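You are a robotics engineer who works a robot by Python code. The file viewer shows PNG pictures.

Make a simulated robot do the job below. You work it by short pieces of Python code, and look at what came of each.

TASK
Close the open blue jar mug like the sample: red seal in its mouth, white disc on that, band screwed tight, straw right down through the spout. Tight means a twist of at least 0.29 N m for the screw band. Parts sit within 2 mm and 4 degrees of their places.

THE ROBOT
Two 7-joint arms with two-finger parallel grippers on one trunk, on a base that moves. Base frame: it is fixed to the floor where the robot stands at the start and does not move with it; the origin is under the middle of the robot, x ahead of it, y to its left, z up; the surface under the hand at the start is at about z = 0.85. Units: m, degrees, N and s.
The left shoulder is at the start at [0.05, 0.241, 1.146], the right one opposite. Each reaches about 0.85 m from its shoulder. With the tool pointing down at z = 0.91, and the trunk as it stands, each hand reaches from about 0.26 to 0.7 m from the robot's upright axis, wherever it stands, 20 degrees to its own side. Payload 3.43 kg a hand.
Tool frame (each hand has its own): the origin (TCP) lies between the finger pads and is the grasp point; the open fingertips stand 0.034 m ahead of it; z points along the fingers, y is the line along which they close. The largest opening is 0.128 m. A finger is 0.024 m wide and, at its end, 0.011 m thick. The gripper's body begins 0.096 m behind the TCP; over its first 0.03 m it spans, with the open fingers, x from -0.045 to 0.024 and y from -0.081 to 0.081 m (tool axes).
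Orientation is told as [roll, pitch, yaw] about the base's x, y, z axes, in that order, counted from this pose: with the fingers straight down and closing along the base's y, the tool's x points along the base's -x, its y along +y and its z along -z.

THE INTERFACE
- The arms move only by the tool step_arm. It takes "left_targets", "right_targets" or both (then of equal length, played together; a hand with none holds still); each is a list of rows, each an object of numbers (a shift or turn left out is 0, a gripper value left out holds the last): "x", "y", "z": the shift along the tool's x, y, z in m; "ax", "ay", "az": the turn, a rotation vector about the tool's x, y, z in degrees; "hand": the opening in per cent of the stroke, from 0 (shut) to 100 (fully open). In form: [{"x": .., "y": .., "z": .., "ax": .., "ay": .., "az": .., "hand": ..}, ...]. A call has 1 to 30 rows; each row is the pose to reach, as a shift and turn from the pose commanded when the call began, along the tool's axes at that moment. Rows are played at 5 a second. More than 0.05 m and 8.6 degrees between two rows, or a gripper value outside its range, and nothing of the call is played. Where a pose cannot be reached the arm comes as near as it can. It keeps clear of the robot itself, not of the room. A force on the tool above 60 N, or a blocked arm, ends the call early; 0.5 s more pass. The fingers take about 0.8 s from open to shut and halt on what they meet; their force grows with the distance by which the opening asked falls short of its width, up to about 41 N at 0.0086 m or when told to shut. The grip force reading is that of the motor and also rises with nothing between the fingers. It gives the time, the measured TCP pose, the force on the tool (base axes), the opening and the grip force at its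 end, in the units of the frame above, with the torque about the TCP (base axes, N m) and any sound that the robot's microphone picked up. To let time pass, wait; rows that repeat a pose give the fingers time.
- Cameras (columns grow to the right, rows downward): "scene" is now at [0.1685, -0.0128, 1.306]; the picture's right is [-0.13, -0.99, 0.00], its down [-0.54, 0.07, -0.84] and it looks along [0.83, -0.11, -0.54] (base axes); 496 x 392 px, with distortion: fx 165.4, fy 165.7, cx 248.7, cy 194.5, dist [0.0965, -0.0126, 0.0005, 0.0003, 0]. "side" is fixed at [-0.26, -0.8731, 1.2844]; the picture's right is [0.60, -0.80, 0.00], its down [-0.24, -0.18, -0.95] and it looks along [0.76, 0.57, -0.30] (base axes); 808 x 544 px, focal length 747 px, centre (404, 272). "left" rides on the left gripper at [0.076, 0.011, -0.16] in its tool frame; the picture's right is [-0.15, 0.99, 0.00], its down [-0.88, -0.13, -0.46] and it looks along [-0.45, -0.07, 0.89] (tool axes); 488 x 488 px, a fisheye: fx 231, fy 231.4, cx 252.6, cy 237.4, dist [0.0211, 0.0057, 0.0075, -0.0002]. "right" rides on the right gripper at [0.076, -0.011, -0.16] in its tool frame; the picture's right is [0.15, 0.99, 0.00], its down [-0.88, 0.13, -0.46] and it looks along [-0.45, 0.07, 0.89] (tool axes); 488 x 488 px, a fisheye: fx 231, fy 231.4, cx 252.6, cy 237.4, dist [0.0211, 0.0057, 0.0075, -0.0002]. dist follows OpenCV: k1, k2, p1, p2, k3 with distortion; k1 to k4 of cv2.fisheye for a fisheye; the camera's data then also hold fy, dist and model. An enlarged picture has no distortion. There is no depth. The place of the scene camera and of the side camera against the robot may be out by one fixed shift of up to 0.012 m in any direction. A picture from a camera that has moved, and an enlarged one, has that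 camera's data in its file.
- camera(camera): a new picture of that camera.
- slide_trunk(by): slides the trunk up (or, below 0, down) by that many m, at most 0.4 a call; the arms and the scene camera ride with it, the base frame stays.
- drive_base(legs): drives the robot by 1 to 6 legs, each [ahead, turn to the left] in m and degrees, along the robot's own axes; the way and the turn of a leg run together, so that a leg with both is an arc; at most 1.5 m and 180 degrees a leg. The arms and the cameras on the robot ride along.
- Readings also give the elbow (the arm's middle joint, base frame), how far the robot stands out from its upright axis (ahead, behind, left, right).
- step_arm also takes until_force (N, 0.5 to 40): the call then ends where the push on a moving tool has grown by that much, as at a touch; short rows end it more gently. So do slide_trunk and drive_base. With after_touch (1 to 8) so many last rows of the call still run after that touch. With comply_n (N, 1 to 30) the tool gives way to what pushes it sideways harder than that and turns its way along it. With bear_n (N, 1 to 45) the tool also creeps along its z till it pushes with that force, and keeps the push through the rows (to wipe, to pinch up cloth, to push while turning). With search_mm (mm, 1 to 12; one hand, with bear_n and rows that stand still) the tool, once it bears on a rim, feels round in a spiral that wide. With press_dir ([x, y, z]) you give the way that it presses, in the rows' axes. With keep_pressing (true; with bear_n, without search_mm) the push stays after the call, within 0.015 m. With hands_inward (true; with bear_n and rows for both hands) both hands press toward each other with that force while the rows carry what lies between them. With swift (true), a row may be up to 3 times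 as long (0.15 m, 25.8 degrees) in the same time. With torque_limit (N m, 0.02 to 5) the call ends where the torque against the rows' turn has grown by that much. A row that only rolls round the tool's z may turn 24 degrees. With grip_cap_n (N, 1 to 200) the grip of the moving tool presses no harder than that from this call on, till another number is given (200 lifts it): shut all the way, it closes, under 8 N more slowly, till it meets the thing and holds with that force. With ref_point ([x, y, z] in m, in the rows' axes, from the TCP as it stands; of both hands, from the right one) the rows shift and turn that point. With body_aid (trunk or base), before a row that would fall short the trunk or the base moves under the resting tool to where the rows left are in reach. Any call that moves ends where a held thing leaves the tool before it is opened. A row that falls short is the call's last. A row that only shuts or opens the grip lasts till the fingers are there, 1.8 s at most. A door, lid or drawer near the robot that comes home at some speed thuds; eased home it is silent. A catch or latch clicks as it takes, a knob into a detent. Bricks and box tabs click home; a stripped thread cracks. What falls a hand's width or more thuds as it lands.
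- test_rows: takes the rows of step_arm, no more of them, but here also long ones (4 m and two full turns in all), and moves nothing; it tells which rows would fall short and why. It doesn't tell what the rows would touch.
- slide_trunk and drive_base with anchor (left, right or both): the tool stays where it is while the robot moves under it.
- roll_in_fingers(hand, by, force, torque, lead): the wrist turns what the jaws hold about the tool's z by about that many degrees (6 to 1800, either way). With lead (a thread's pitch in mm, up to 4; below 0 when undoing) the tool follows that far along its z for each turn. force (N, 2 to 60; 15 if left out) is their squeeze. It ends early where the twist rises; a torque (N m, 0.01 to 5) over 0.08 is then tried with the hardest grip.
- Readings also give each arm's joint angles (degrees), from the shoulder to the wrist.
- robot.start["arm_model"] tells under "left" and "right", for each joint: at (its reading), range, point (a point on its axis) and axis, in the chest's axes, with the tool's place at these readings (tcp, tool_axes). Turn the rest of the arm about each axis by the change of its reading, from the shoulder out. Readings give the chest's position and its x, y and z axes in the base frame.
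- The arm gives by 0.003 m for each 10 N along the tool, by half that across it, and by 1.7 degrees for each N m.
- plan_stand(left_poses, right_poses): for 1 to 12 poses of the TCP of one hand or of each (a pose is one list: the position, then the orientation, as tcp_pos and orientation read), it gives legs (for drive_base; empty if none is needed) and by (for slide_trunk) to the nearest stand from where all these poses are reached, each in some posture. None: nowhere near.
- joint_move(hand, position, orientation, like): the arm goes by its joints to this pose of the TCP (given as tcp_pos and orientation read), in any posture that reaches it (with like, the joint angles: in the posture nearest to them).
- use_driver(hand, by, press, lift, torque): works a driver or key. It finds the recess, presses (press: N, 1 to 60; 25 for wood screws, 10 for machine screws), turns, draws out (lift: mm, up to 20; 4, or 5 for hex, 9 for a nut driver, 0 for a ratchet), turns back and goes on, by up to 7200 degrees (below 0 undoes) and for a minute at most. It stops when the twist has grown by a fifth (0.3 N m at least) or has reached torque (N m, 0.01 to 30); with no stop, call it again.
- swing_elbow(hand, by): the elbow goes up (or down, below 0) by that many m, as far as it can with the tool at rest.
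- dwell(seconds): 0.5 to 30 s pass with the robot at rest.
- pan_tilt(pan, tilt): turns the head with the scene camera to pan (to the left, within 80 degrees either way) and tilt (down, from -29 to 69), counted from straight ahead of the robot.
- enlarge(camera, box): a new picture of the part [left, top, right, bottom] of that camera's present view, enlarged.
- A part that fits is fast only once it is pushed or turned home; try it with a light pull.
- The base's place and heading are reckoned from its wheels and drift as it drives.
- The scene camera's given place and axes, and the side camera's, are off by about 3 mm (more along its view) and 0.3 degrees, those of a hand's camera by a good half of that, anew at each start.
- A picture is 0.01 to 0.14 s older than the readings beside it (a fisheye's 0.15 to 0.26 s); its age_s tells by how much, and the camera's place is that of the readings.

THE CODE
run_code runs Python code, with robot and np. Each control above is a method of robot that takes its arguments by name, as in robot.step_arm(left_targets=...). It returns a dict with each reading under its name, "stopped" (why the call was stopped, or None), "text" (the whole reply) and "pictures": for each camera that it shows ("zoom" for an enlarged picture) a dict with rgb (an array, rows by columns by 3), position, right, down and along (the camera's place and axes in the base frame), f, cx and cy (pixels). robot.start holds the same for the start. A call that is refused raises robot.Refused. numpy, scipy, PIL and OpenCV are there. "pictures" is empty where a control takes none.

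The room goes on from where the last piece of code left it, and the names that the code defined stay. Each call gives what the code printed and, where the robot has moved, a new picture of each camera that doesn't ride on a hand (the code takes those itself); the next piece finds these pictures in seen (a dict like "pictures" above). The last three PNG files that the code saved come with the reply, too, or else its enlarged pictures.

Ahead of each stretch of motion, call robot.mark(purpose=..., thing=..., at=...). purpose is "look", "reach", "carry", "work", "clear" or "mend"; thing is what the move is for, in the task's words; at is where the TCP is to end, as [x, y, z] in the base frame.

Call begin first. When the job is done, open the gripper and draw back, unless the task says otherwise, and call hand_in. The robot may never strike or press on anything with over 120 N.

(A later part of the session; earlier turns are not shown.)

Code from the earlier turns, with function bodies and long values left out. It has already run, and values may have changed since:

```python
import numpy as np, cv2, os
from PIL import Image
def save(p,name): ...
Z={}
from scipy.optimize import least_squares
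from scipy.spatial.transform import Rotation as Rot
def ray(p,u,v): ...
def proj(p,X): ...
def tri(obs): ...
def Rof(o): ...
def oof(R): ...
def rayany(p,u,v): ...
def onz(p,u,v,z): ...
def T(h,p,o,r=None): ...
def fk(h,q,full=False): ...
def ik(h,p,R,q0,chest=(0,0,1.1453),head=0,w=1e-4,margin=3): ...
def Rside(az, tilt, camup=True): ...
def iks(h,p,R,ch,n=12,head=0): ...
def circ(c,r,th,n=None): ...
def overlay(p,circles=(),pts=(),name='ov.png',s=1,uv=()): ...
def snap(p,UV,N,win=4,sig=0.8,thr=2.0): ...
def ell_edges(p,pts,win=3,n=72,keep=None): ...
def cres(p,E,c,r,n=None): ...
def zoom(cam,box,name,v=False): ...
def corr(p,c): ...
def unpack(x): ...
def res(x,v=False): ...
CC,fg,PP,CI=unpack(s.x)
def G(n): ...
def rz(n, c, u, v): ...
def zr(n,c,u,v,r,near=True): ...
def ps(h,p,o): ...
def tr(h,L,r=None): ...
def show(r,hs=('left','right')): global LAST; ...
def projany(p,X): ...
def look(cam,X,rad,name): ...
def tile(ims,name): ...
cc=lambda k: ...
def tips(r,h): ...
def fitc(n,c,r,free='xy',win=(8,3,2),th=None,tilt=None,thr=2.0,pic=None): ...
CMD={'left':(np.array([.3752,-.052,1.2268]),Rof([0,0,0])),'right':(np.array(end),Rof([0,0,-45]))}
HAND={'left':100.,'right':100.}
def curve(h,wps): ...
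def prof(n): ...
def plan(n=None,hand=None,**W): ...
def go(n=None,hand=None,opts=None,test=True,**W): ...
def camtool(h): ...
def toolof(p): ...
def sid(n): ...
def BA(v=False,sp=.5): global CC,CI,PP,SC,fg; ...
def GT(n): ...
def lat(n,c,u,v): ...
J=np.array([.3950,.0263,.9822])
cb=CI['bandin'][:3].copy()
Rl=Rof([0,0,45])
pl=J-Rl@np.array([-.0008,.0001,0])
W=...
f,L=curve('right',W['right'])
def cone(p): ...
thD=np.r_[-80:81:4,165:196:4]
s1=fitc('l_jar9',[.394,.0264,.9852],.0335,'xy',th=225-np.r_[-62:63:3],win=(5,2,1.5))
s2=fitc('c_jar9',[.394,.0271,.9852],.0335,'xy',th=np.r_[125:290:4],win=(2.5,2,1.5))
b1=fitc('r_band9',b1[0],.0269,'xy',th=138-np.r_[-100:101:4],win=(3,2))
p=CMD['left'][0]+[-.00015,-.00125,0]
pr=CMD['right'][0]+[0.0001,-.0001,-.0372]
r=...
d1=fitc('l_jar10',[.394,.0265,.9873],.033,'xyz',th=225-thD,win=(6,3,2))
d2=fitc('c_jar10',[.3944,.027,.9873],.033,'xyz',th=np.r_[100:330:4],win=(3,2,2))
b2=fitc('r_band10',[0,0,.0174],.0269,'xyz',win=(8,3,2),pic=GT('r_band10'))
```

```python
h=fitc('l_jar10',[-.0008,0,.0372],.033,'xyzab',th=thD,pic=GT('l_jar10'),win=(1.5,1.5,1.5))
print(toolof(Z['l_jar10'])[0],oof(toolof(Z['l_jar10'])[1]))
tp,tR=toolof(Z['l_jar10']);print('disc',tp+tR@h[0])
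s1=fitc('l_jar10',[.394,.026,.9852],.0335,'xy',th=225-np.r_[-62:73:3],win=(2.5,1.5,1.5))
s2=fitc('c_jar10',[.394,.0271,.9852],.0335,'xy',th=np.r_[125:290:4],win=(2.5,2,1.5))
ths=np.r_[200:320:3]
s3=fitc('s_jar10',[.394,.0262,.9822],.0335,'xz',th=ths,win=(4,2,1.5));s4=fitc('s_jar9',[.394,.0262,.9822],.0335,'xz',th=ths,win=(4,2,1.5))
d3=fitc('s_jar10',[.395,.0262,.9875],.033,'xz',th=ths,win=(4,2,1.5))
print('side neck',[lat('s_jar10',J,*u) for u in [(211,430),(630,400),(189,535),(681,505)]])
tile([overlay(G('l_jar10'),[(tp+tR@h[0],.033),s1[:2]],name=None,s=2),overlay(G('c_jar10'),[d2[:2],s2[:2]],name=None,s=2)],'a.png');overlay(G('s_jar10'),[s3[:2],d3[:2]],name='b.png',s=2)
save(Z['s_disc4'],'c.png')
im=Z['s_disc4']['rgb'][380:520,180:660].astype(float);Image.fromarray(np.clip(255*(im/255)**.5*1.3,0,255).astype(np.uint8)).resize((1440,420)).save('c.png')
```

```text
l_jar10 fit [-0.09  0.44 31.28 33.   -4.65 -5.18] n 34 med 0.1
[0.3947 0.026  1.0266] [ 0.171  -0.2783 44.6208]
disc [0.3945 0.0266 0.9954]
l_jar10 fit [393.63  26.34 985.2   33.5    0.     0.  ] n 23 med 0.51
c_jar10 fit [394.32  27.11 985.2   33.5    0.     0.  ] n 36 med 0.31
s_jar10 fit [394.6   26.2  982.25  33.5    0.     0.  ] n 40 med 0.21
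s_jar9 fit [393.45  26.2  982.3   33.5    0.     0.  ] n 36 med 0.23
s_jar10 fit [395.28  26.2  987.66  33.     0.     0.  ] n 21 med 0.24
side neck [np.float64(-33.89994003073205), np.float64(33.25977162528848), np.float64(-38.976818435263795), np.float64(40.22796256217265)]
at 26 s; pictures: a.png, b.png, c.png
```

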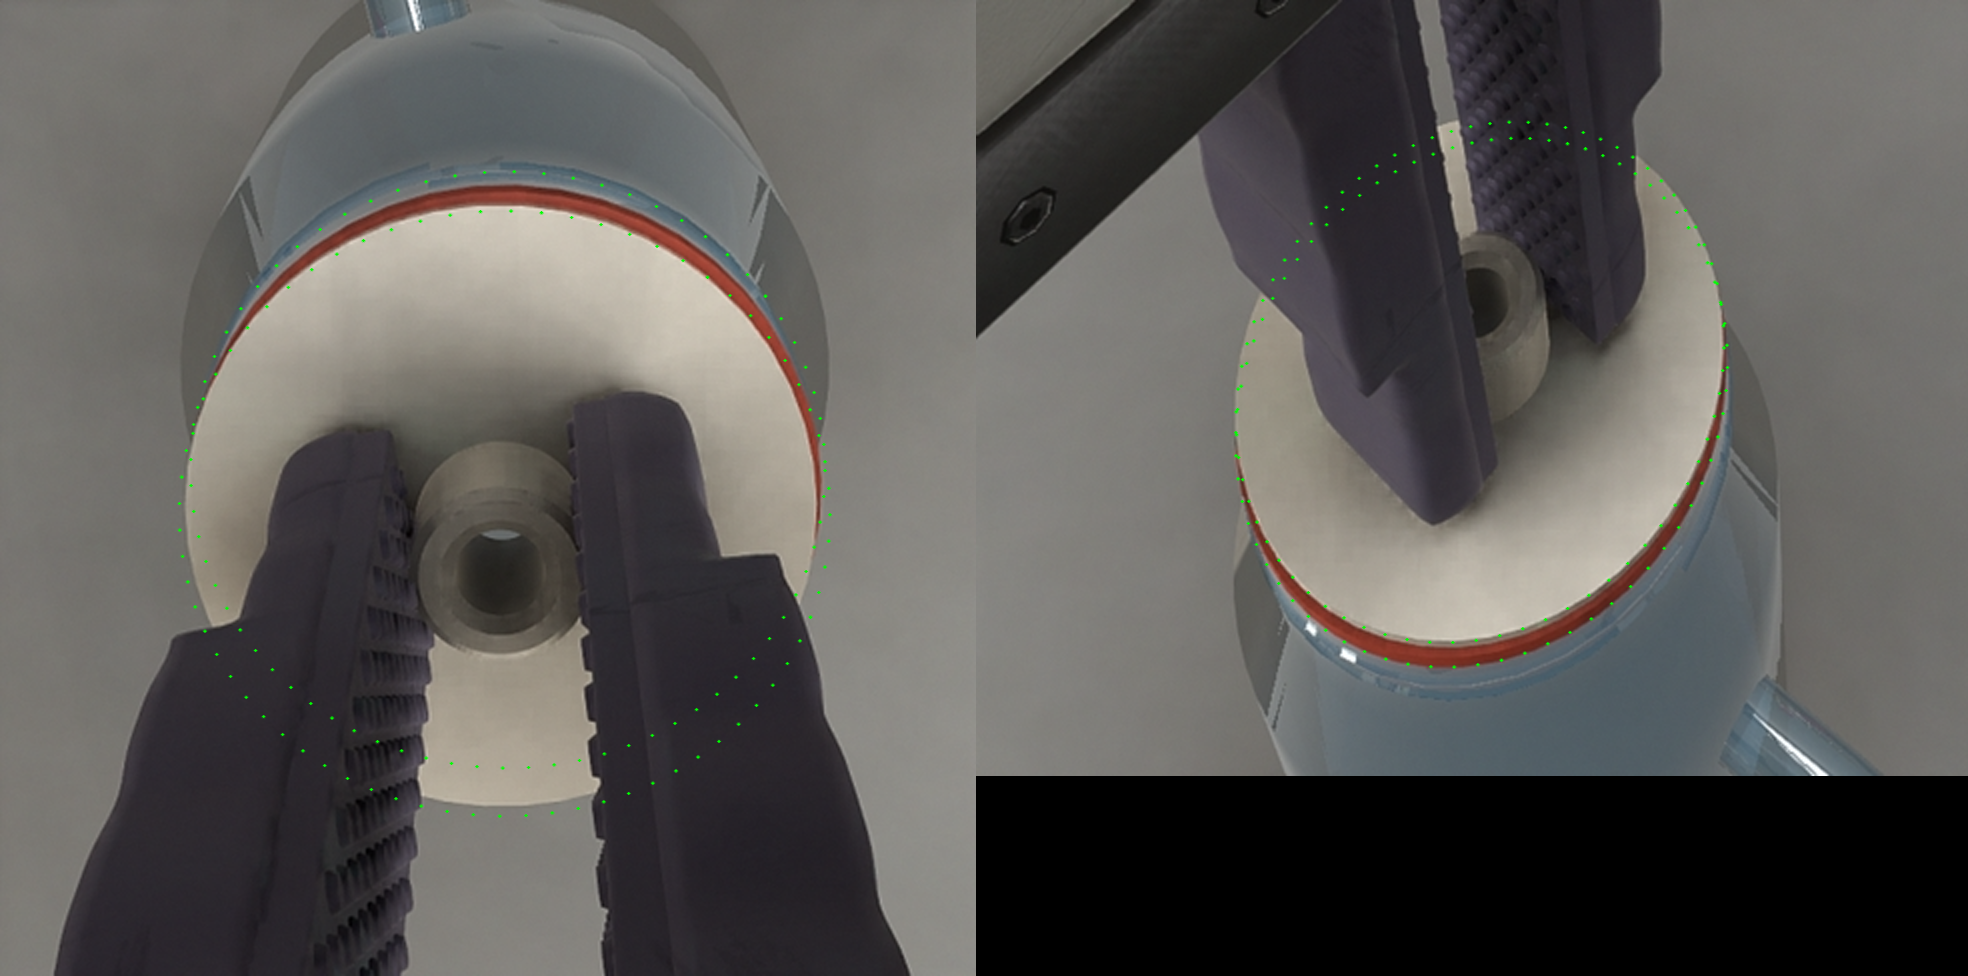

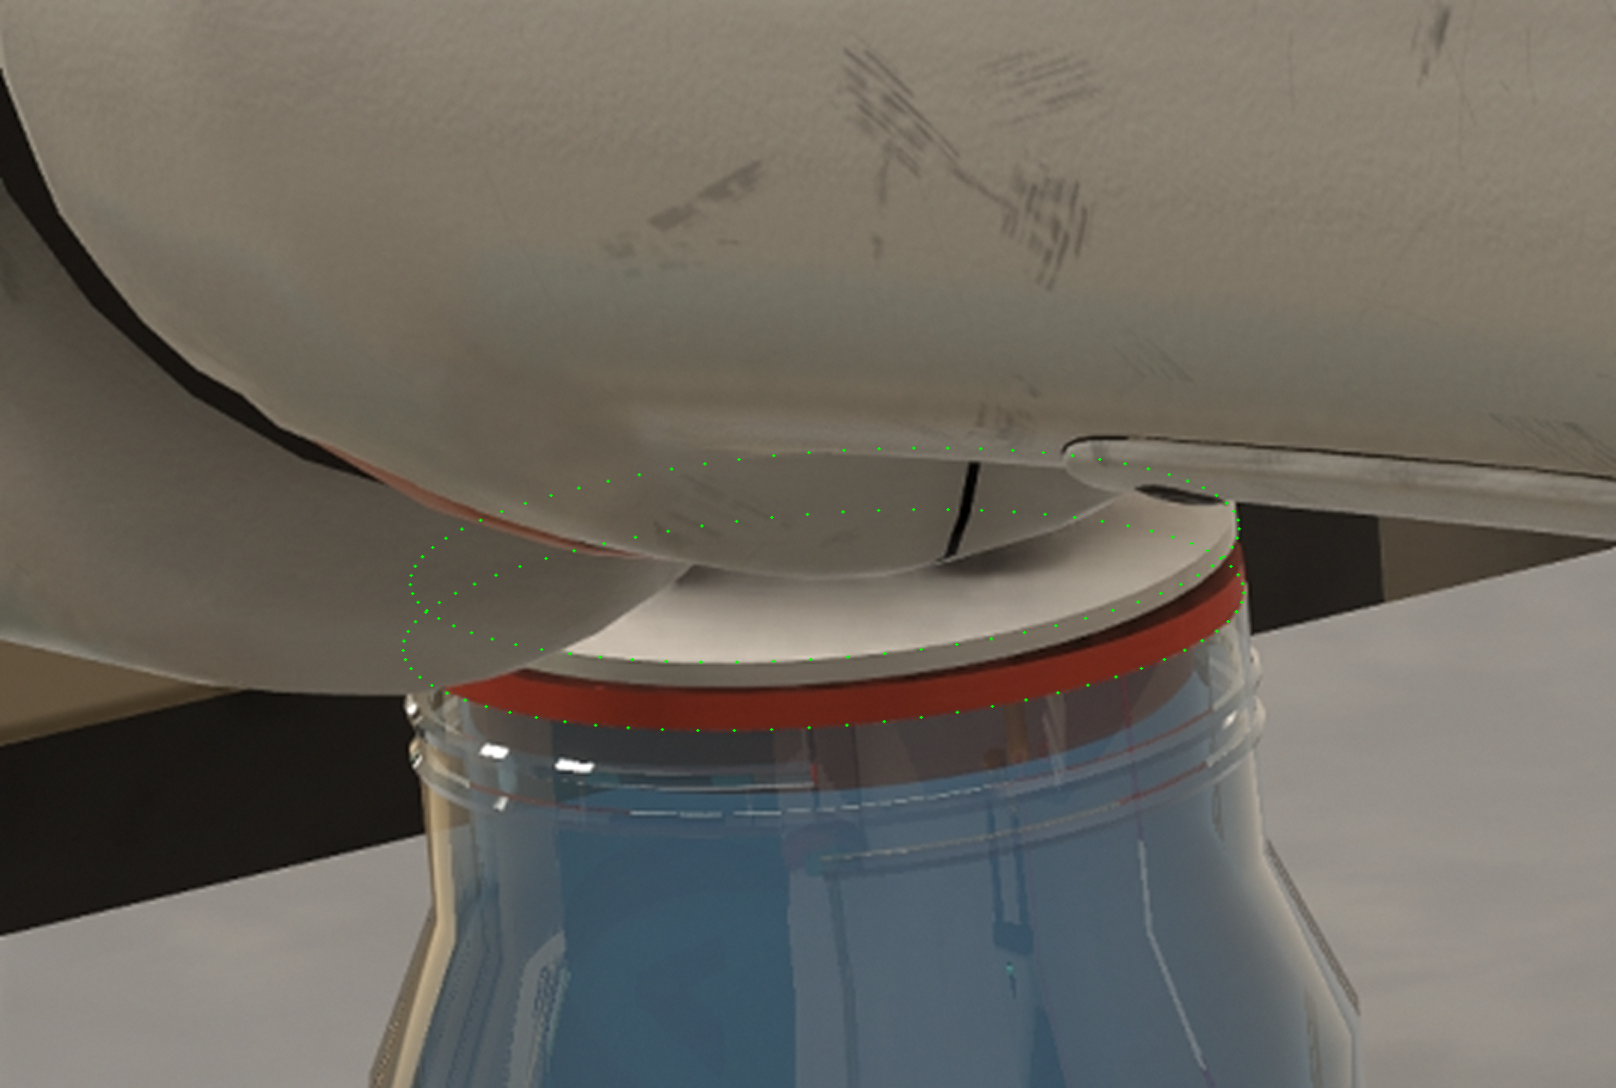

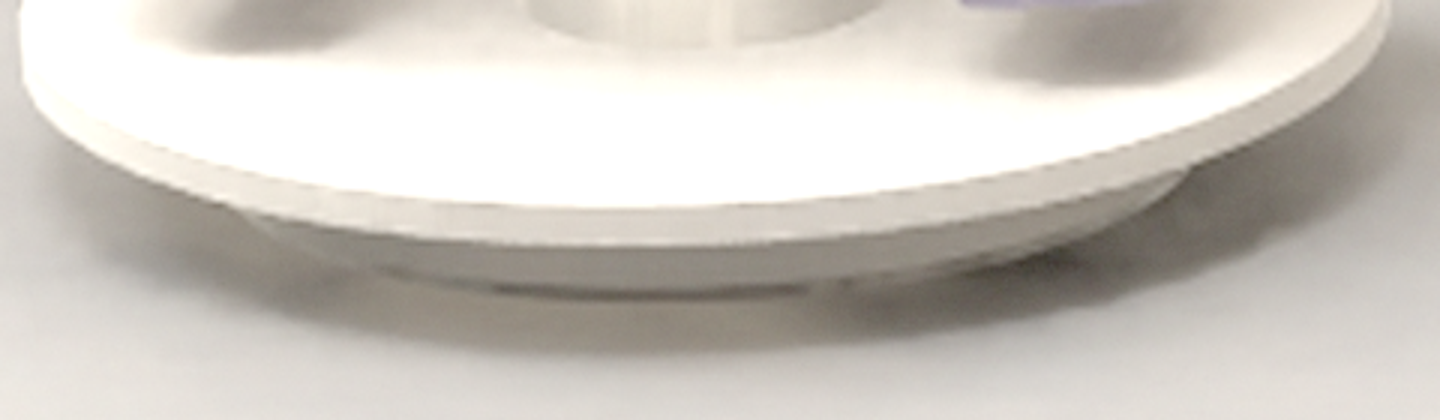

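```python
E=ell_edges(Z['l_jar10'],[(93,245),(110,185),(160,128),(245,103),(330,123),(385,177),(409,250),(405,290),(103,305),(215,398),(250,402),(290,398)],win=1.5,n=90,keep=lambda u,v:v<295 or 212<u<292)
from_=GT('l_jar10')
s=least_squares(lambda x:cres(from_,E,x[:3]/1e3,.033,x[3:]),[0,0,37,0,0],loss='cauchy');print(s.x,np.median(abs(s.fun)))
s=least_squares(lambda x:cres(G('l_jar10'),E,x[:3]/1e3,.033,x[3:]),[394,26,989,0,0],loss='cauchy');print(s.x,np.median(abs(s.fun)));xl=s.x
d2=fitc('c_jar10',[.3948,.027,.9895],.033,'xyzab',th=np.r_[100:335:4,28,31,34],win=(3,2,1.5))
n=Rot.from_rotvec([xl[3],xl[4],0],degrees=True).apply([0,0,1])
tile([overlay(G('l_jar10'),[(xl[:3]/1e3,.033,xl[3:]),(xl[:3]/1e3+n*.016,.006,xl[3:])],name=None,s=2),overlay(G('c_jar10'),[d2[:3]],name=None,s=2)],'a.png')
overlay(G('s_jar10'),[d2[:3]],name='b.png',s=1.5);
```

```text
[-1.3444 -0.1776 37.7247  0.4572 -3.1222] 0.20383548153555212
[395.8703  27.0717 988.9228   2.1471  -2.6434] 0.19572694204466154
c_jar10 fit [395.09  27.01 989.11  33.    -0.63  -1.3 ] n 50 med 0.28
at 26 s; pictures: a.png, b.png
```

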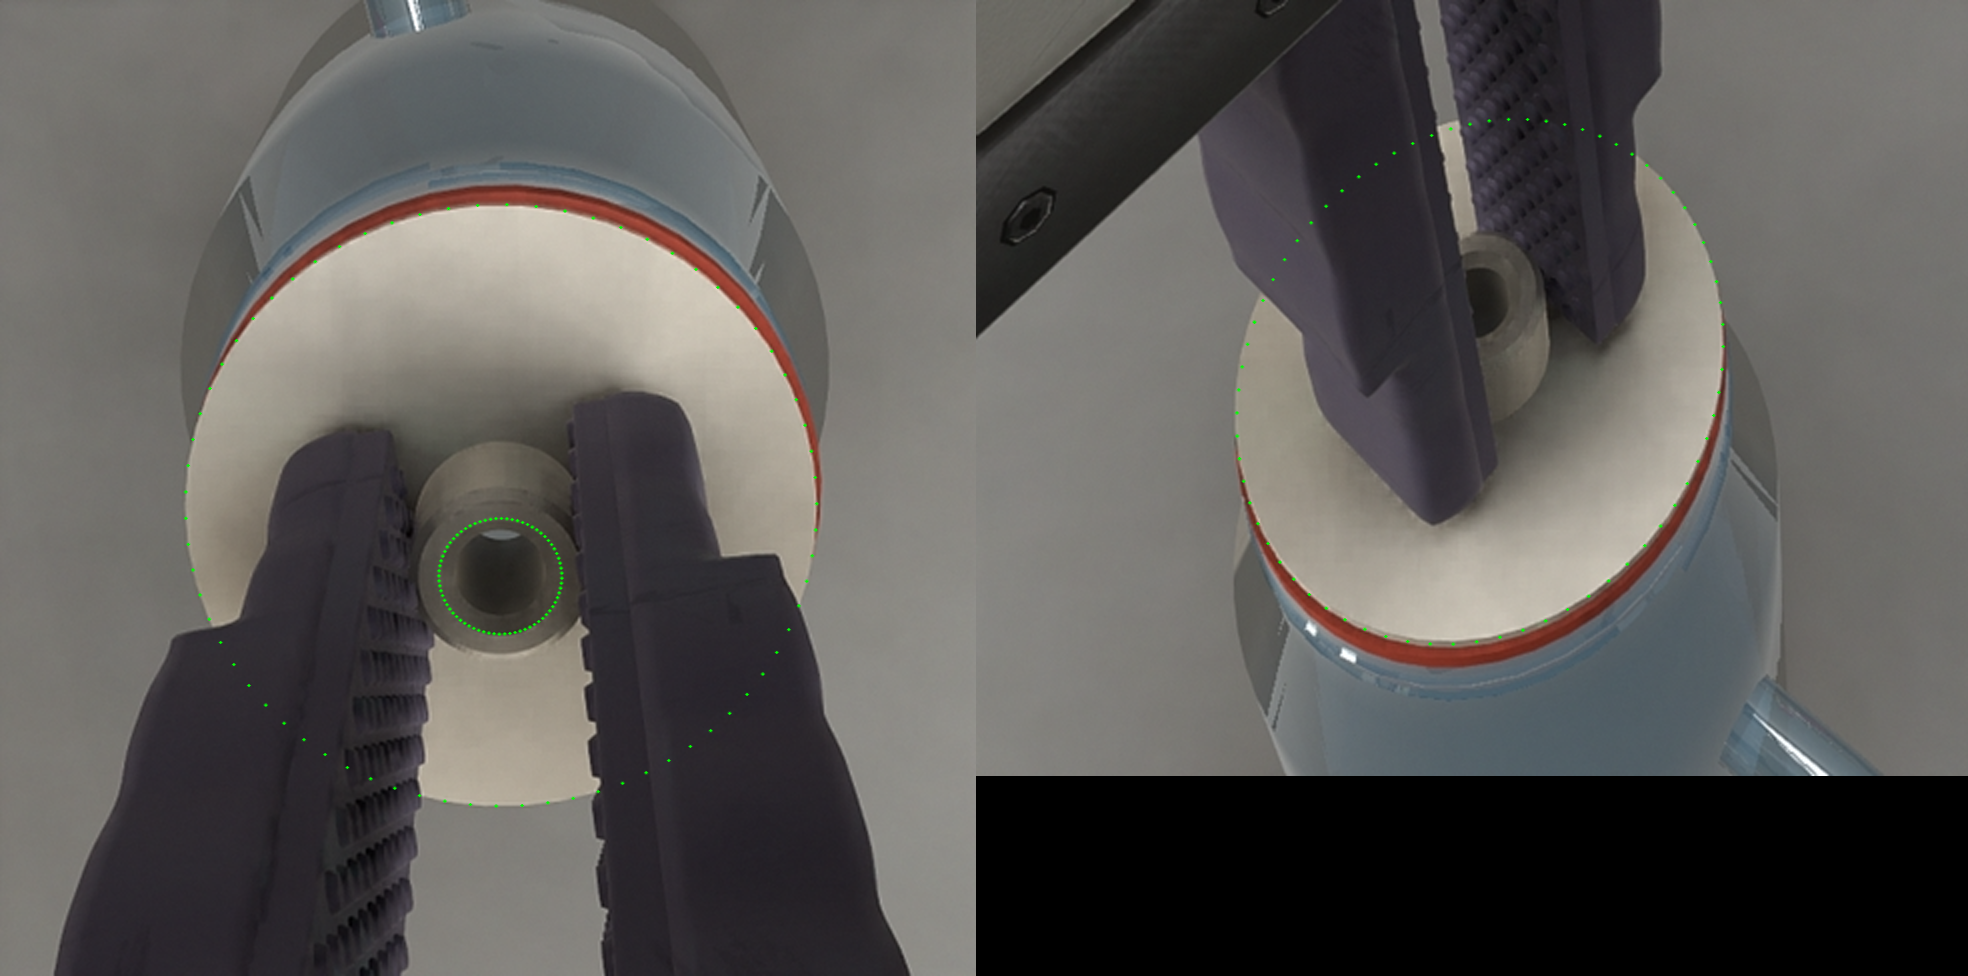

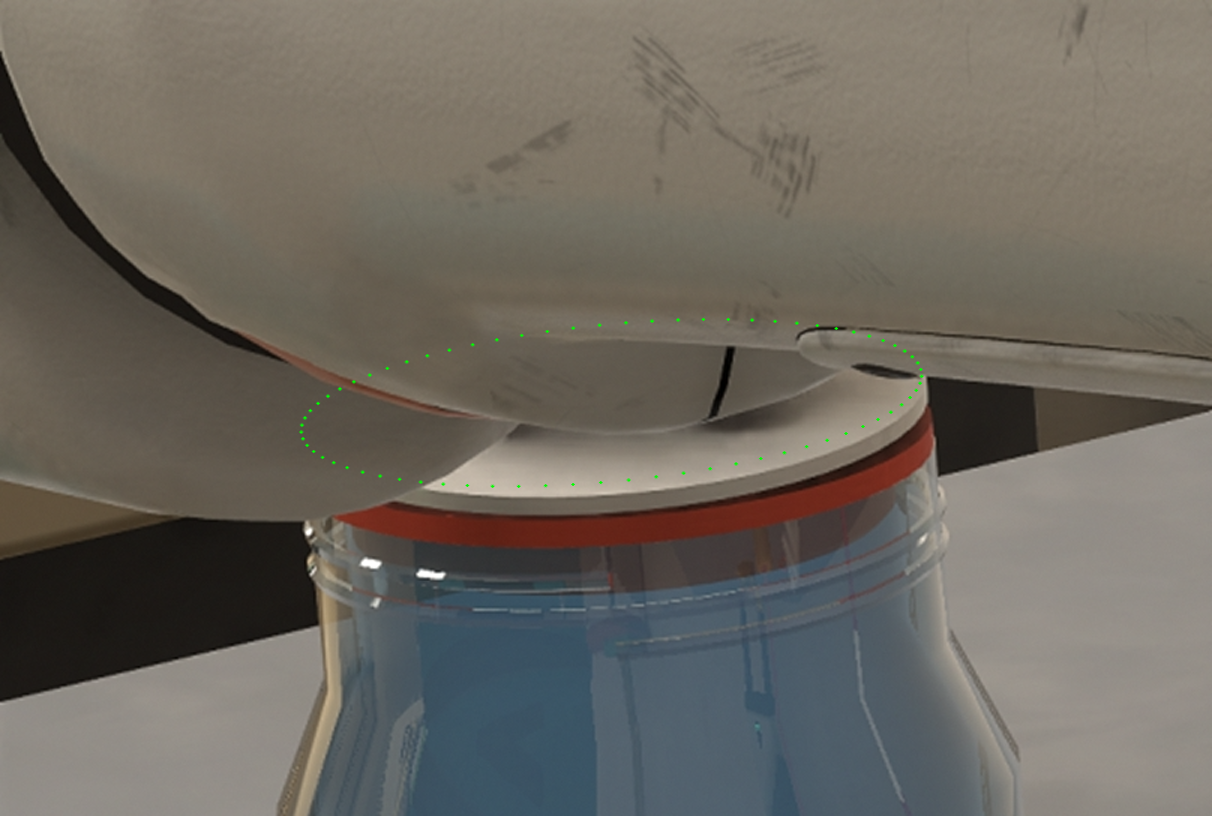

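```python
r=go(n=3,left=[(CMD['left'][0]+[-.0007,-.0004,-.0006],None),(CMD['left'][0]+[-.0008,-.0005,-.003],None)],right=[(CMD['right'][0]+CMD['right'][1]@[.0008,0,.002],None)])
look('left',J+[0,0,.005],.05,'l_jar11');look('scene',J+[0,0,.005],.045,'c_jar11');look('side',J+[0,0,.005],.045,'s_jar11')
d2=fitc('c_jar11',[.3944,.027,.9873],.033,'xyzab',th=np.r_[100:335:4,28,31,34],win=(3,2,1.5))
```

```text
rows 3
t 26.5 stopped: None base [0.0765, 0.0032, 0.2] chest [0.0758, -0.0004, 1.1474]
left [0.3947, 0.0235, 1.026] [0.1, -0.2, 44.6] F [0.9, 0.3, 2.9] T [-0.06, 0.04, 0.03] w 0.0167 11.8 q [120.9, 18.7, -97.5, 114.3, 118.0, -81.4, 136.1]
right [0.4439, -0.6294, 0.8883] [0.0, 0.2, -42.0] F [0.5, 1.0, -0.4] T [0.02, 0.0, 0.01] w 0.0884 0.0 q [122.6, 87.8, -128.5, 76.7, -87.4, 84.7, -149.7]
   left joints allow a turn about the tool's z of : [320.0, -70.0]
   right joints allow a turn about the tool's z of : [320.0, -20.0]
c_jar11 fit [392.68  26.27 988.2   33.    -2.57   7.69] n 32 med 0.16
at 27 s; pictures: scene, side, l_jar11.png, c_jar11.png, s_jar11.png
```

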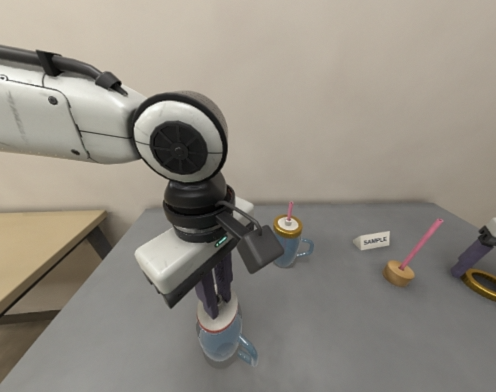

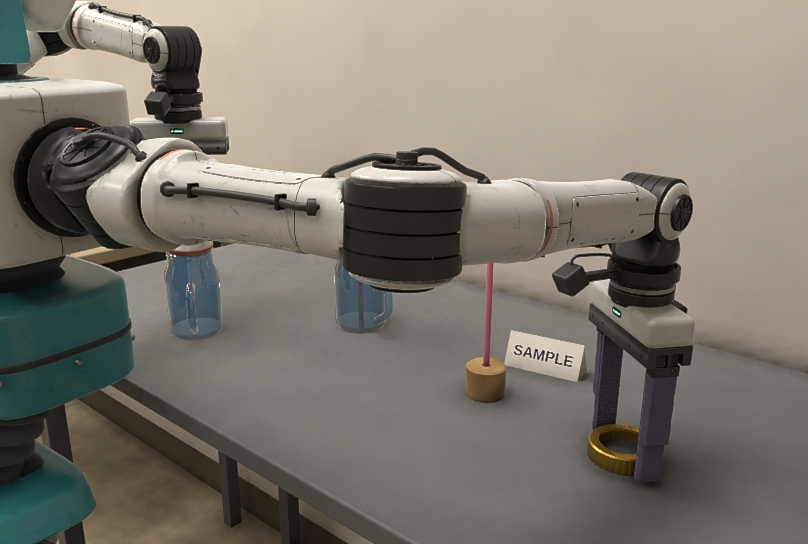

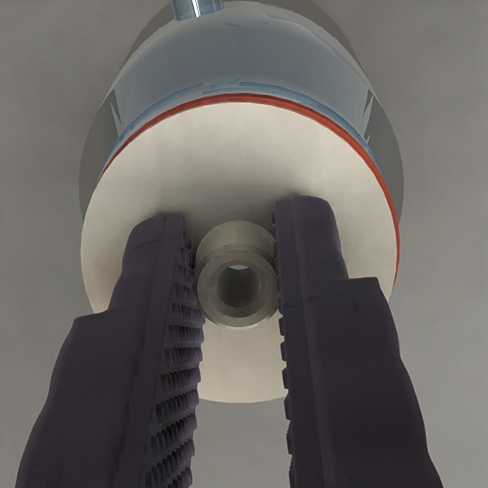

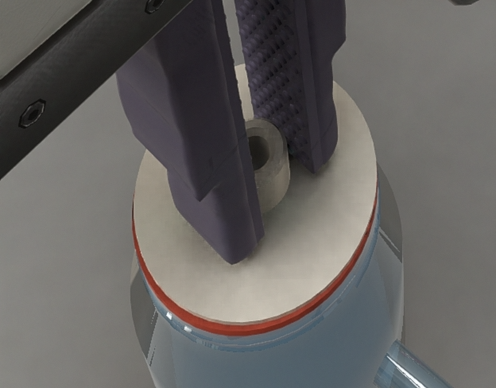

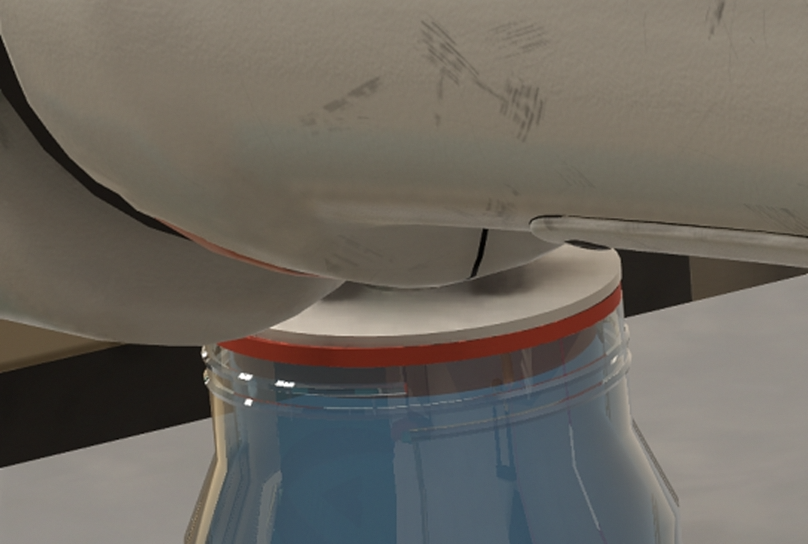

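```python
robot.mark(purpose='reach',thing='screw band',at=[float(a) for a in CMD['right'][0]])
r=robot.step_arm(left_targets=[{'hand':32}],right_targets=[{'hand':0}],grip_cap_n=32);show(r);HAND.update(left=32,right=0)
look('left',J+[0,0,.005],.05,'l_jar12');look('scene',J+[0,0,.005],.045,'c_jar12');look('side',J+[0,0,.005],.045,'s_jar12');look('right',cb,.055,'r_band12')
hb=fitc('r_band12',[0,0,.018],.0269,'xyzab',win=(8,3,2),pic=GT('r_band12'))
tile([Z[n]['rgb'] for n in('l_jar12','c_jar12')],'a.png');tile([Z[n]['rgb'] for n in('s_jar12','r_band12')],'b.png')
```

```text
t 27.5 stopped: None base [0.0765, 0.0032, 0.2] chest [0.0758, -0.0005, 1.1474]
left [0.3942, 0.0242, 1.0232] [0.2, -0.1, 44.6] F [0.5, -0.3, 0.7] T [-0.01, -0.01, -0.03] w 0.0403 0.0 q [120.8, 18.7, -97.6, 114.4, 117.8, -81.2, 136.2]
right [0.4439, -0.6294, 0.8881] [0.0, 0.2, -42.0] F [-0.8, -0.6, 0.3] T [0.02, 0.0, 0.02] w 0.0739 31.4 q [122.6, 87.8, -128.5, 76.7, -87.4, 84.7, -149.6]
   left_mean force : [0.18, 0.05, 1.2]
   right_mean force : [-0.18, 0.21, 0.25]
   left joints allow a turn about the tool's z of : [320.0, -70.0]
   right joints allow a turn about the tool's z of : [320.0, -20.0]
r_band12 fit [ 0.79 -0.15 18.05 26.9   0.06 -0.28] n 90 med 0.23
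at 28 s; pictures: scene, side, r_band12.png, a.png, b.png
```

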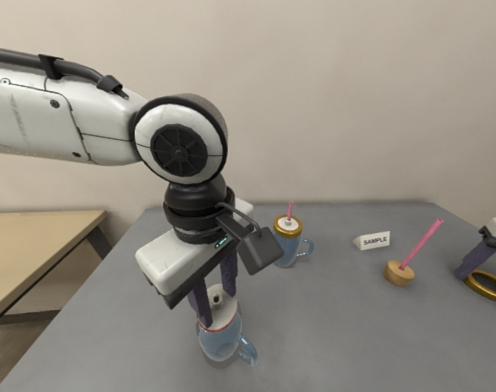

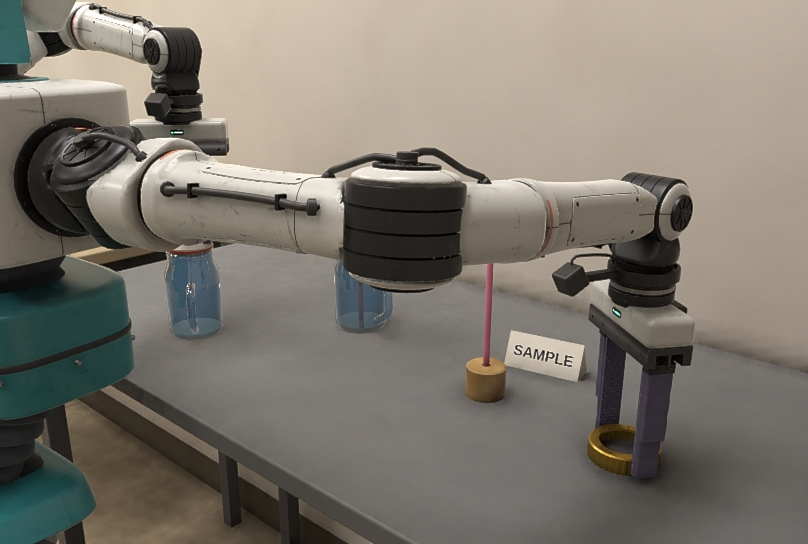

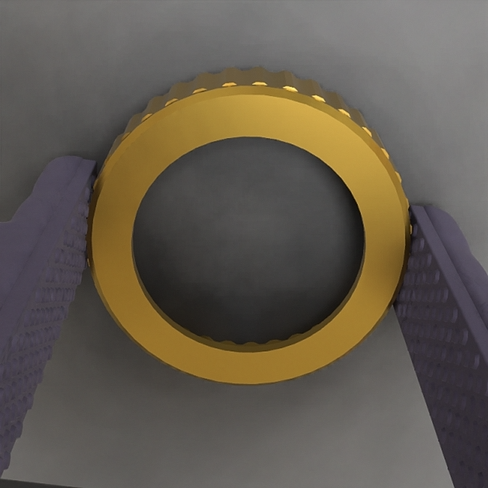

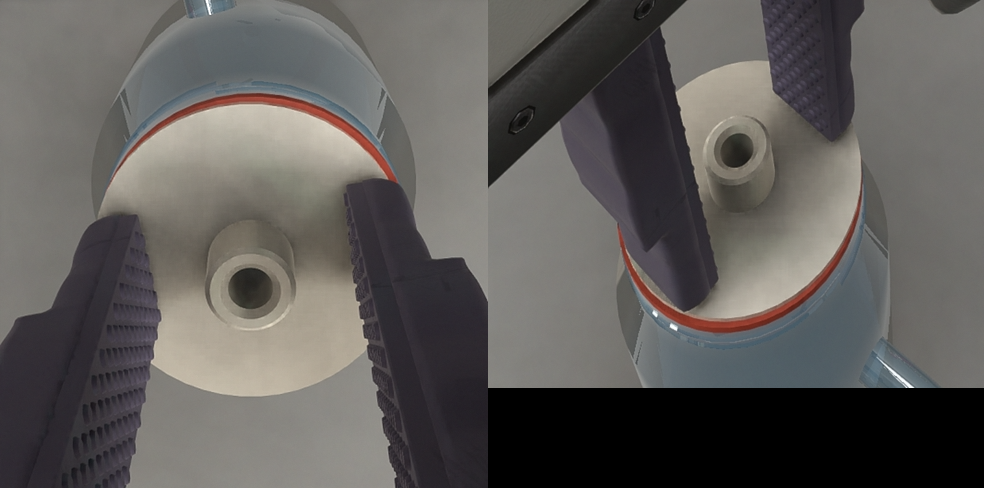

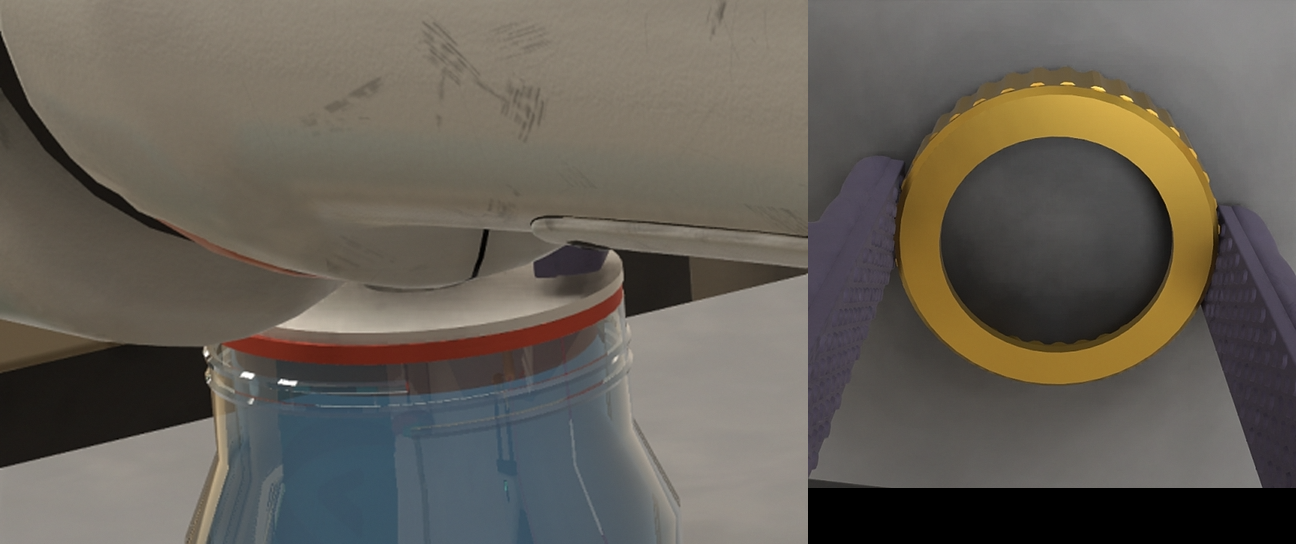

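```python
E=ell_edges(Z['l_jar12'],[(100,208),(112,180),(160,128),(245,104),(330,123),(380,172),(165,372),(205,391),(250,396),(300,390),(355,363)],win=1.5,n=90,keep=lambda u,v:v<178 or (u<200 and v<208) or (v>360 and 160<u<360))
s=least_squares(lambda x:cres(G('l_jar12'),E,x[:3]/1e3,.033,x[3:]),[394,26,989,0,0],loss='cauchy');print(s.x,np.median(abs(s.fun)))
print('spout top',onz(G('l_jar12'),251,288,s.x[2]/1e3+.016),onz(G('c_jar12'),736.5-488,148,1.0035))
fitc('s_jar12',[.395,.0262,.9873],.033,'xz',th=ths,win=(4,2,1.5));fitc('s_jar12',[.3946,.0262,.9822],.0335,'xz',th=ths,win=(4,2,1.5))
J=np.array([.3948,.0262,.9822])
Rh=Rof([0,75,80]);ph=np.array([J[0],J[1],.906])-Rh[:,2]*.010
Rr=Rof([0,0,70]);pr=J-Rr@np.array([.0008,-.00015,0])
W=dict(left=[([.395,.030,1.05],[0,4,50]),([.402,.07,1.02],[0,35,70]),([.403,.07,.945],[0,66,80]),(ph,Rh)],
       right=[([.448,-.622,.97],[0,0,-40]),([.46,-.575,1.08],[0,0,-30]),([.46,-.45,1.13],[0,0,-10]),([.435,-.22,1.125],[0,0,28]),([.401,-.01,1.082],[0,0,63]),([pr[0],pr[1],1.041],Rr)])
A,ends=plan(hand={'left':lambda s:32+68*min(1,s*3)},**W);print(len(A['left_targets']),robot.test_rows(**A)['text'])
fl,_=curve('left',W['left']);fr,_=curve('right',W['right'])
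def gpts(p,R,w):
    F=[[x,sy*(w/2+t),z] for x in(-.012,.012,0) for sy in(1,-1) for t in(0,.014) for z in np.linspace(-.096,.034,14)]
    B=[[x,y,z] for x in np.linspace(-.045,.03,5) for y in np.linspace(-.085,.085,9) for z in(-.096,-.125,-.15)]+[[.076+a,b,-.16+c] for a in(-.02,.03) for b in(-.035,.035) for c in(-.04,.01)]+[[a,b,-.236] for a in(-.05,.05) for b in(-.05,.05)]
    return p+np.array(F+B)@R.T
def dcyl(P,c,r,z1): return np.hypot(np.maximum(np.linalg.norm(P[:,:2]-c[:2],axis=1)-r,0),np.maximum(P[:,2]-z1,0)).min()
for s_ in np.linspace(0,1,21):
    P=gpts(*fl(s_),.128*(.32+.68*min(1,max(0,s_-.05)*3)));p,R=fr(s_);Q=np.r_[gpts(p,R,.075),circ(p+[0,0,-.037],.038,np.arange(0,360,20))]
    print(round(s_,2),fl(s_)[0],'jar',round(dcyl(P,J,.04,.9873),3),'spout',round(dcyl(P,J,.009,1.004),3),'handle',round(min(dcyl(P,J+np.array([-.61,-.792,0])*k,.007,.947) for k in(.045,.055,.065,.072)),3),'hands',round(np.linalg.norm(P[:,None]-Q[None],axis=2).min(),3),'straw',round(dcyl(Q,PP['stop'],.005,1.055),3),'Rspout',round(dcyl(Q,J,.009,1.004),3),round(cone(p)))
```

```text
[395.6464  27.2252 988.4904   0.0175   0.2815] 0.17968943476946142
spout top [0.3949 0.0269 1.0045] [0.396  0.027  1.0035]
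s_jar12 fit [395.79  26.2  987.22  33.     0.     0.  ] n 39 med 0.19
s_jar12 fit [394.67  26.2  982.3   33.5    0.     0.  ] n 40 med 0.25
21 every row is in reach
0.0 [0.3942 0.0232 1.0241] jar 0.003 spout 0.01 handle 0.051 hands 0.465 straw 0.107 Rspout 0.55 5
0.05 [0.3947 0.0274 1.0444] jar 0.023 spout 0.012 handle 0.07 hands 0.466 straw 0.104 Rspout 0.553 6
0.1 [0.3953 0.032  1.0499] jar 0.028 spout 0.019 handle 0.078 hands 0.468 straw 0.099 Rspout 0.557 7
0.15 [0.3961 0.0375 1.0488] jar 0.026 spout 0.023 handle 0.081 hands 0.47 straw 0.102 Rspout 0.56 9
0.2 [0.397  0.0435 1.0466] jar 0.024 spout 0.027 handle 0.084 hands 0.471 straw 0.107 Rspout 0.551 12
0.25 [0.398  0.0496 1.0437] jar 0.021 spout 0.03 handle 0.088 hands 0.466 straw 0.08 Rspout 0.534 15
0.3 [0.399  0.0554 1.0401] jar 0.021 spout 0.035 handle 0.091 hands 0.443 straw 0.048 Rspout 0.507 16
0.35 [0.4    0.0608 1.0359] jar 0.022 spout 0.041 handle 0.095 hands 0.417 straw 0.035 Rspout 0.472 19
0.4 [0.4008 0.0653 1.0313] jar 0.023 spout 0.046 handle 0.098 hands 0.391 straw 0.038 Rspout 0.432 21
0.45 [0.4015 0.0685 1.0262] jar 0.022 spout 0.047 handle 0.095 hands 0.365 straw 0.038 Rspout 0.39 23
0.5 [0.402  0.07   1.0209] jar 0.021 spout 0.048 handle 0.092 hands 0.34 straw 0.043 Rspout 0.35 26
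0.55 [0.4022 0.07   1.0148] jar 0.02 spout 0.05 handle 0.087 hands 0.306 straw 0.068 Rspout 0.309 30
0.6 [0.4024 0.07   1.0074] jar 0.02 spout 0.051 handle 0.082 hands 0.27 straw 0.105 Rspout 0.268 34
0.65 [0.4026 0.07   0.9989] jar 0.021 spout 0.052 handle 0.076 hands 0.238 straw 0.144 Rspout 0.228 40
0.7 [0.4027 0.07   0.9893] jar 0.022 spout 0.053 handle 0.071 hands 0.209 straw 0.185 Rspout 0.189 46
0.75 [0.4028 0.07   0.9786] jar 0.023 spout 0.054 handle 0.065 hands 0.185 straw 0.227 Rspout 0.152 52
0.8 [0.4029 0.07   0.967 ] jar 0.024 spout 0.055 handle 0.061 hands 0.159 straw 0.27 Rspout 0.117 59
0.85 [0.403  0.07   0.9545] jar 0.025 spout 0.056 handle 0.058 hands 0.138 straw 0.313 Rspout 0.085 66
0.9 [0.4028 0.0689 0.9408] jar 0.024 spout 0.055 handle 0.057 hands 0.124 straw 0.35 Rspout 0.054 73
0.95 [0.3999 0.0538 0.9244] jar 0.024 spout 0.055 handle 0.046 hands 0.107 straw 0.373 Rspout 0.033 79
1.0 [0.3965 0.0357 0.9086] jar 0.024 spout 0.055 handle 0.038 hands 0.07 straw 0.381 Rspout 0.028 84
at 28 s; pictures: scene, side
```

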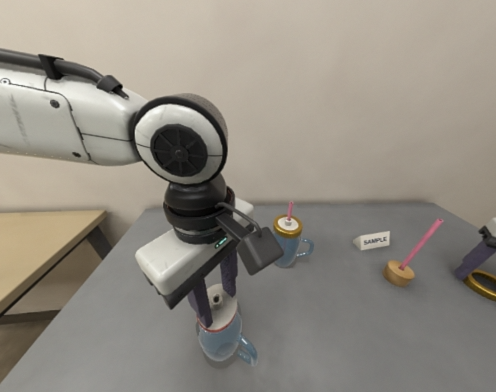

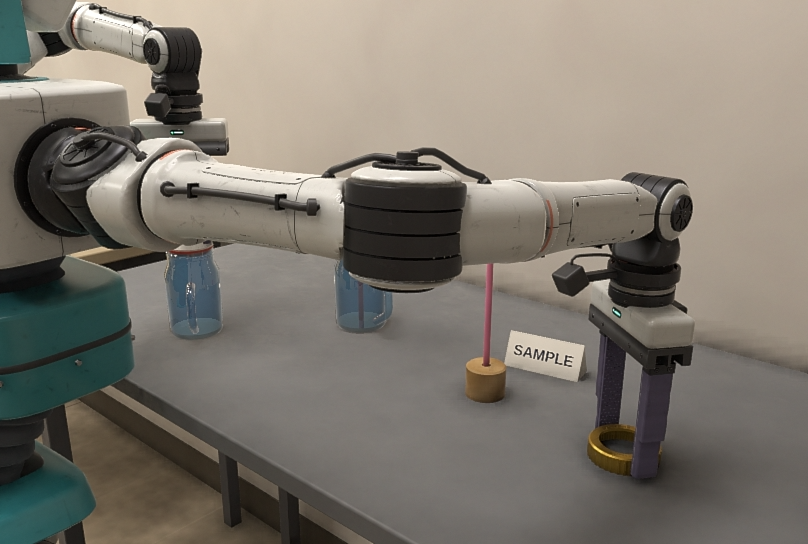

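```python
robot.mark(purpose='carry',thing='screw band',at=[float(pr[0]),float(pr[1]),1.012])
r=go(n=23,hand={'left':lambda s:32+68*min(1,s*5)},**W);print(r['left_elbow'],r['right_elbow'])
p=robot.camera(camera='left')['pictures']['left']
look('left',J+[0,0,.015],.06,'l_jar13');look('scene',J+[0,0,.015],.06,'c_jar13');look('side',J+[0,0,-.04],.1,'s_jar13');look('right',J+[0,0,.02],.06,'r_jar13')
tile([p['rgb']]+[Z[n]['rgb'] for n in('l_jar13','c_jar13')],'a.png');tile([Z[n]['rgb'] for n in('s_jar13','r_jar13')],'b.png')
```

```text
rows 23
t 32.6 stopped: None base [0.0765, 0.0032, 0.2] chest [0.0758, -0.0005, 1.1474]
left [0.3949, 0.0369, 0.9072] [-1.3, 75.1, 79.0] F [-0.8, -0.1, -0.5] T [0.01, 0.0, 0.03] w 0.1277 0.1 q [56.6, 59.9, -85.9, 116.1, 147.6, -39.2, 84.9]
right [0.3936, 0.0278, 1.0387] [-0.3, 0.3, 70.1] F [-0.3, 0.7, 0.5] T [0.03, -0.03, -0.06] w 0.0739 32.1 q [126.3, 8.3, -100.0, 105.8, -56.1, 78.2, -159.4]
   left joints allow a turn about the tool's z of : [280.0, -100.0]
   right joints allow a turn about the tool's z of : [210.0, -20.0]
[0.2717, 0.5, 1.054] [0.3777, -0.2695, 1.3294]
at 33 s; pictures: scene, side, r_jar13.png, a.png, b.png
```

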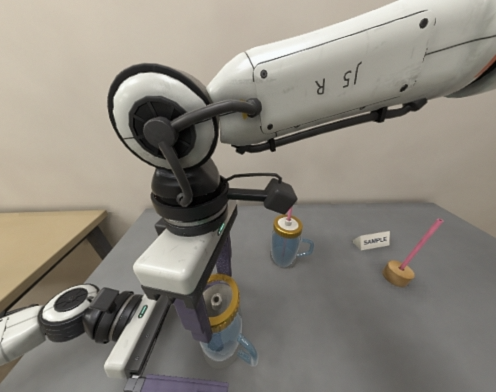

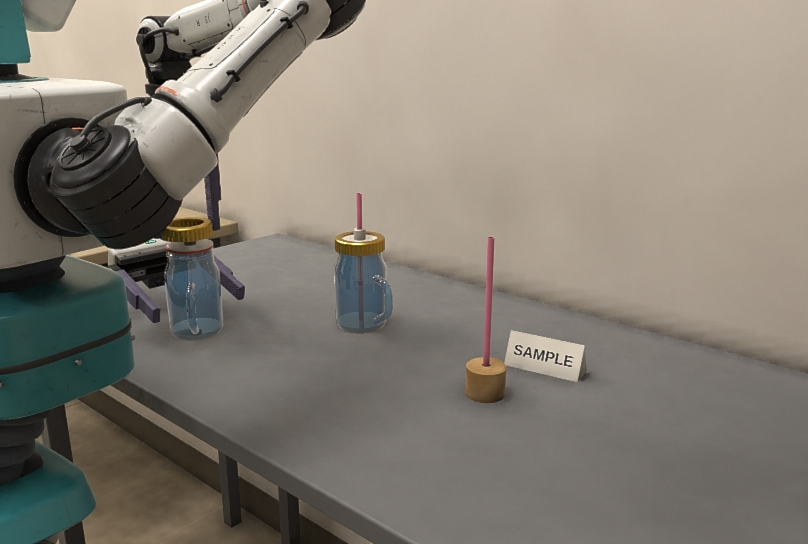

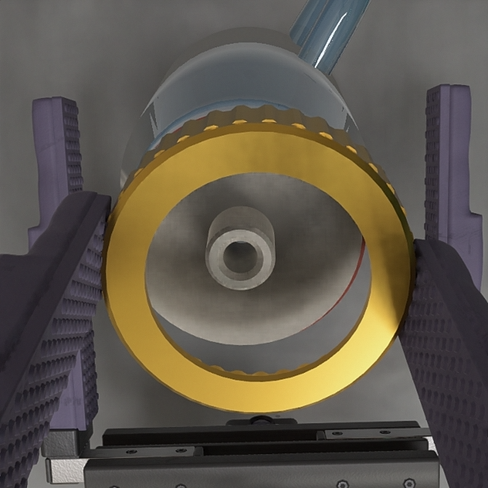

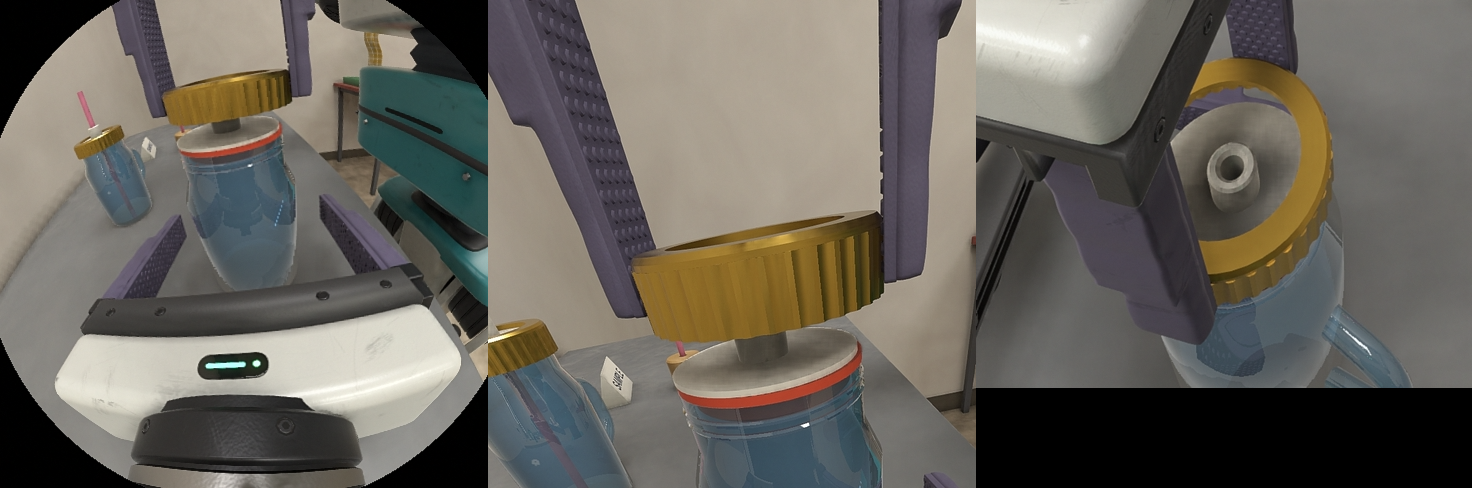

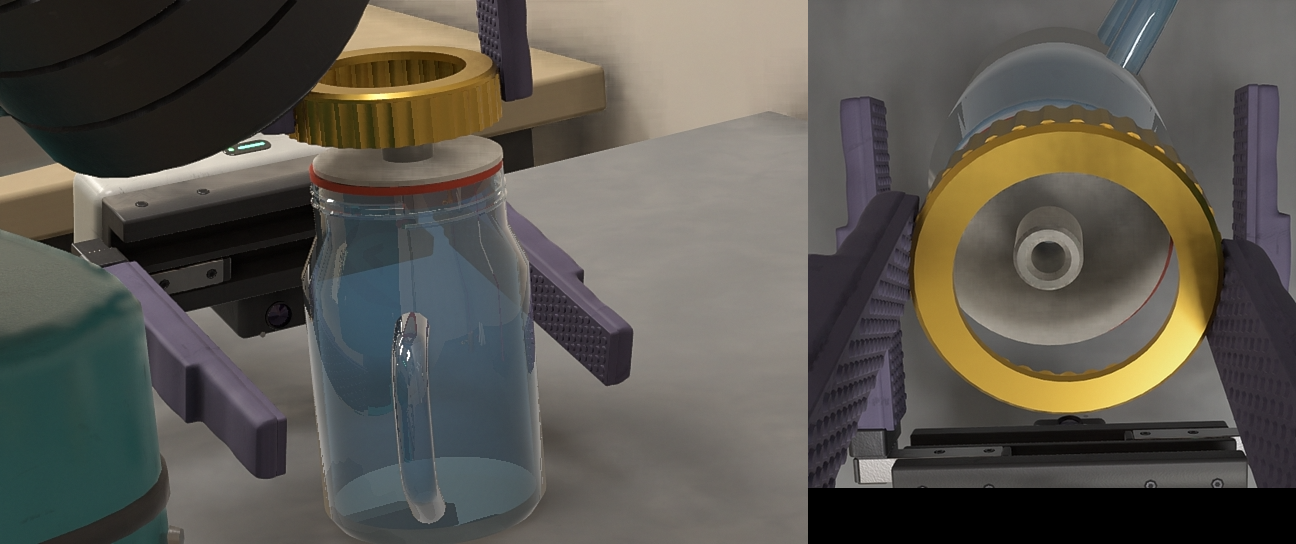

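```python
tp,tR=toolof(Z['l_jar13']);print(tp,oof(tR),tR[:,1])
a=fitc('l_jar13',[.3948,.0262,.9822],.0335,'xyz',th=np.r_[15:150:3],win=(6,3,2))
d=fitc('l_jar13',a[0]+[.001,0,.005],.033,'xyz',th=np.r_[0:200:3,330:360:3],win=(3,2,2))
print('seal in tool',tR.T@(a[0]-tp),'disc',tR.T@(d[0]-tp))
print('neck',[lat('l_jar13',J,*u) for u in [(688-488,435),(863-488,395)]],'band',[lat('l_jar13',J,*u) for u in [(650-488,325),(883-488,290)]])
print('side neck',[lat('s_jar13',J,*u) for u in [(315,225),(505,212),(303,282),(529,265)]],'band',[lat('s_jar13',J,*u) for u in [(295,130),(502,115)]])
hb=fitc('r_jar13',[.0008,0,.018],.0269,'xyzab',win=(3,2,2),pic=GT('r_jar13'))
tp2,tR2=toolof(Z['r_jar13']);print('band',tp2+tR2@hb[0],oof(tR2),'spout',onz(G('r_jar13'),240,257,1.0035))
overlay(G('l_jar13'),[a[:2],d[:2]],name='a.png',s=2);
```

```text
[0.3954 0.0373 0.9081] [-1.7232 75.0497 78.6021] [-0.9856  0.1691 -0.0078]
l_jar13 fit [394.79  26.65 982.24  33.5    0.     0.  ] n 45 med 0.24
l_jar13 fit [395.63  28.13 988.    33.     0.     0.  ] n 65 med 0.24
seal in tool [ 0.0744 -0.0018 -0.0088] disc [ 0.0795 -0.0024 -0.0119]
neck [np.float64(-36.10658689359178), np.float64(33.40903602590774)] band [np.float64(-34.72650254282055), np.float64(41.40497786138432)]
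side neck [np.float64(-33.152102908689415), np.float64(33.225646181200716), np.float64(-39.18160141943328), np.float64(40.276519618744125)] band [np.float64(-36.745493987786595), np.float64(34.840810793005495)]
r_jar13 fit [ 0.79 -0.21 18.09 26.9   0.08 -0.32] n 90 med 0.23
band [0.3925 0.0277 1.0189] [-0.4947  0.2241 69.9808] spout [0.3968 0.0262 1.0035]
at 33 s; pictures: a.png
```

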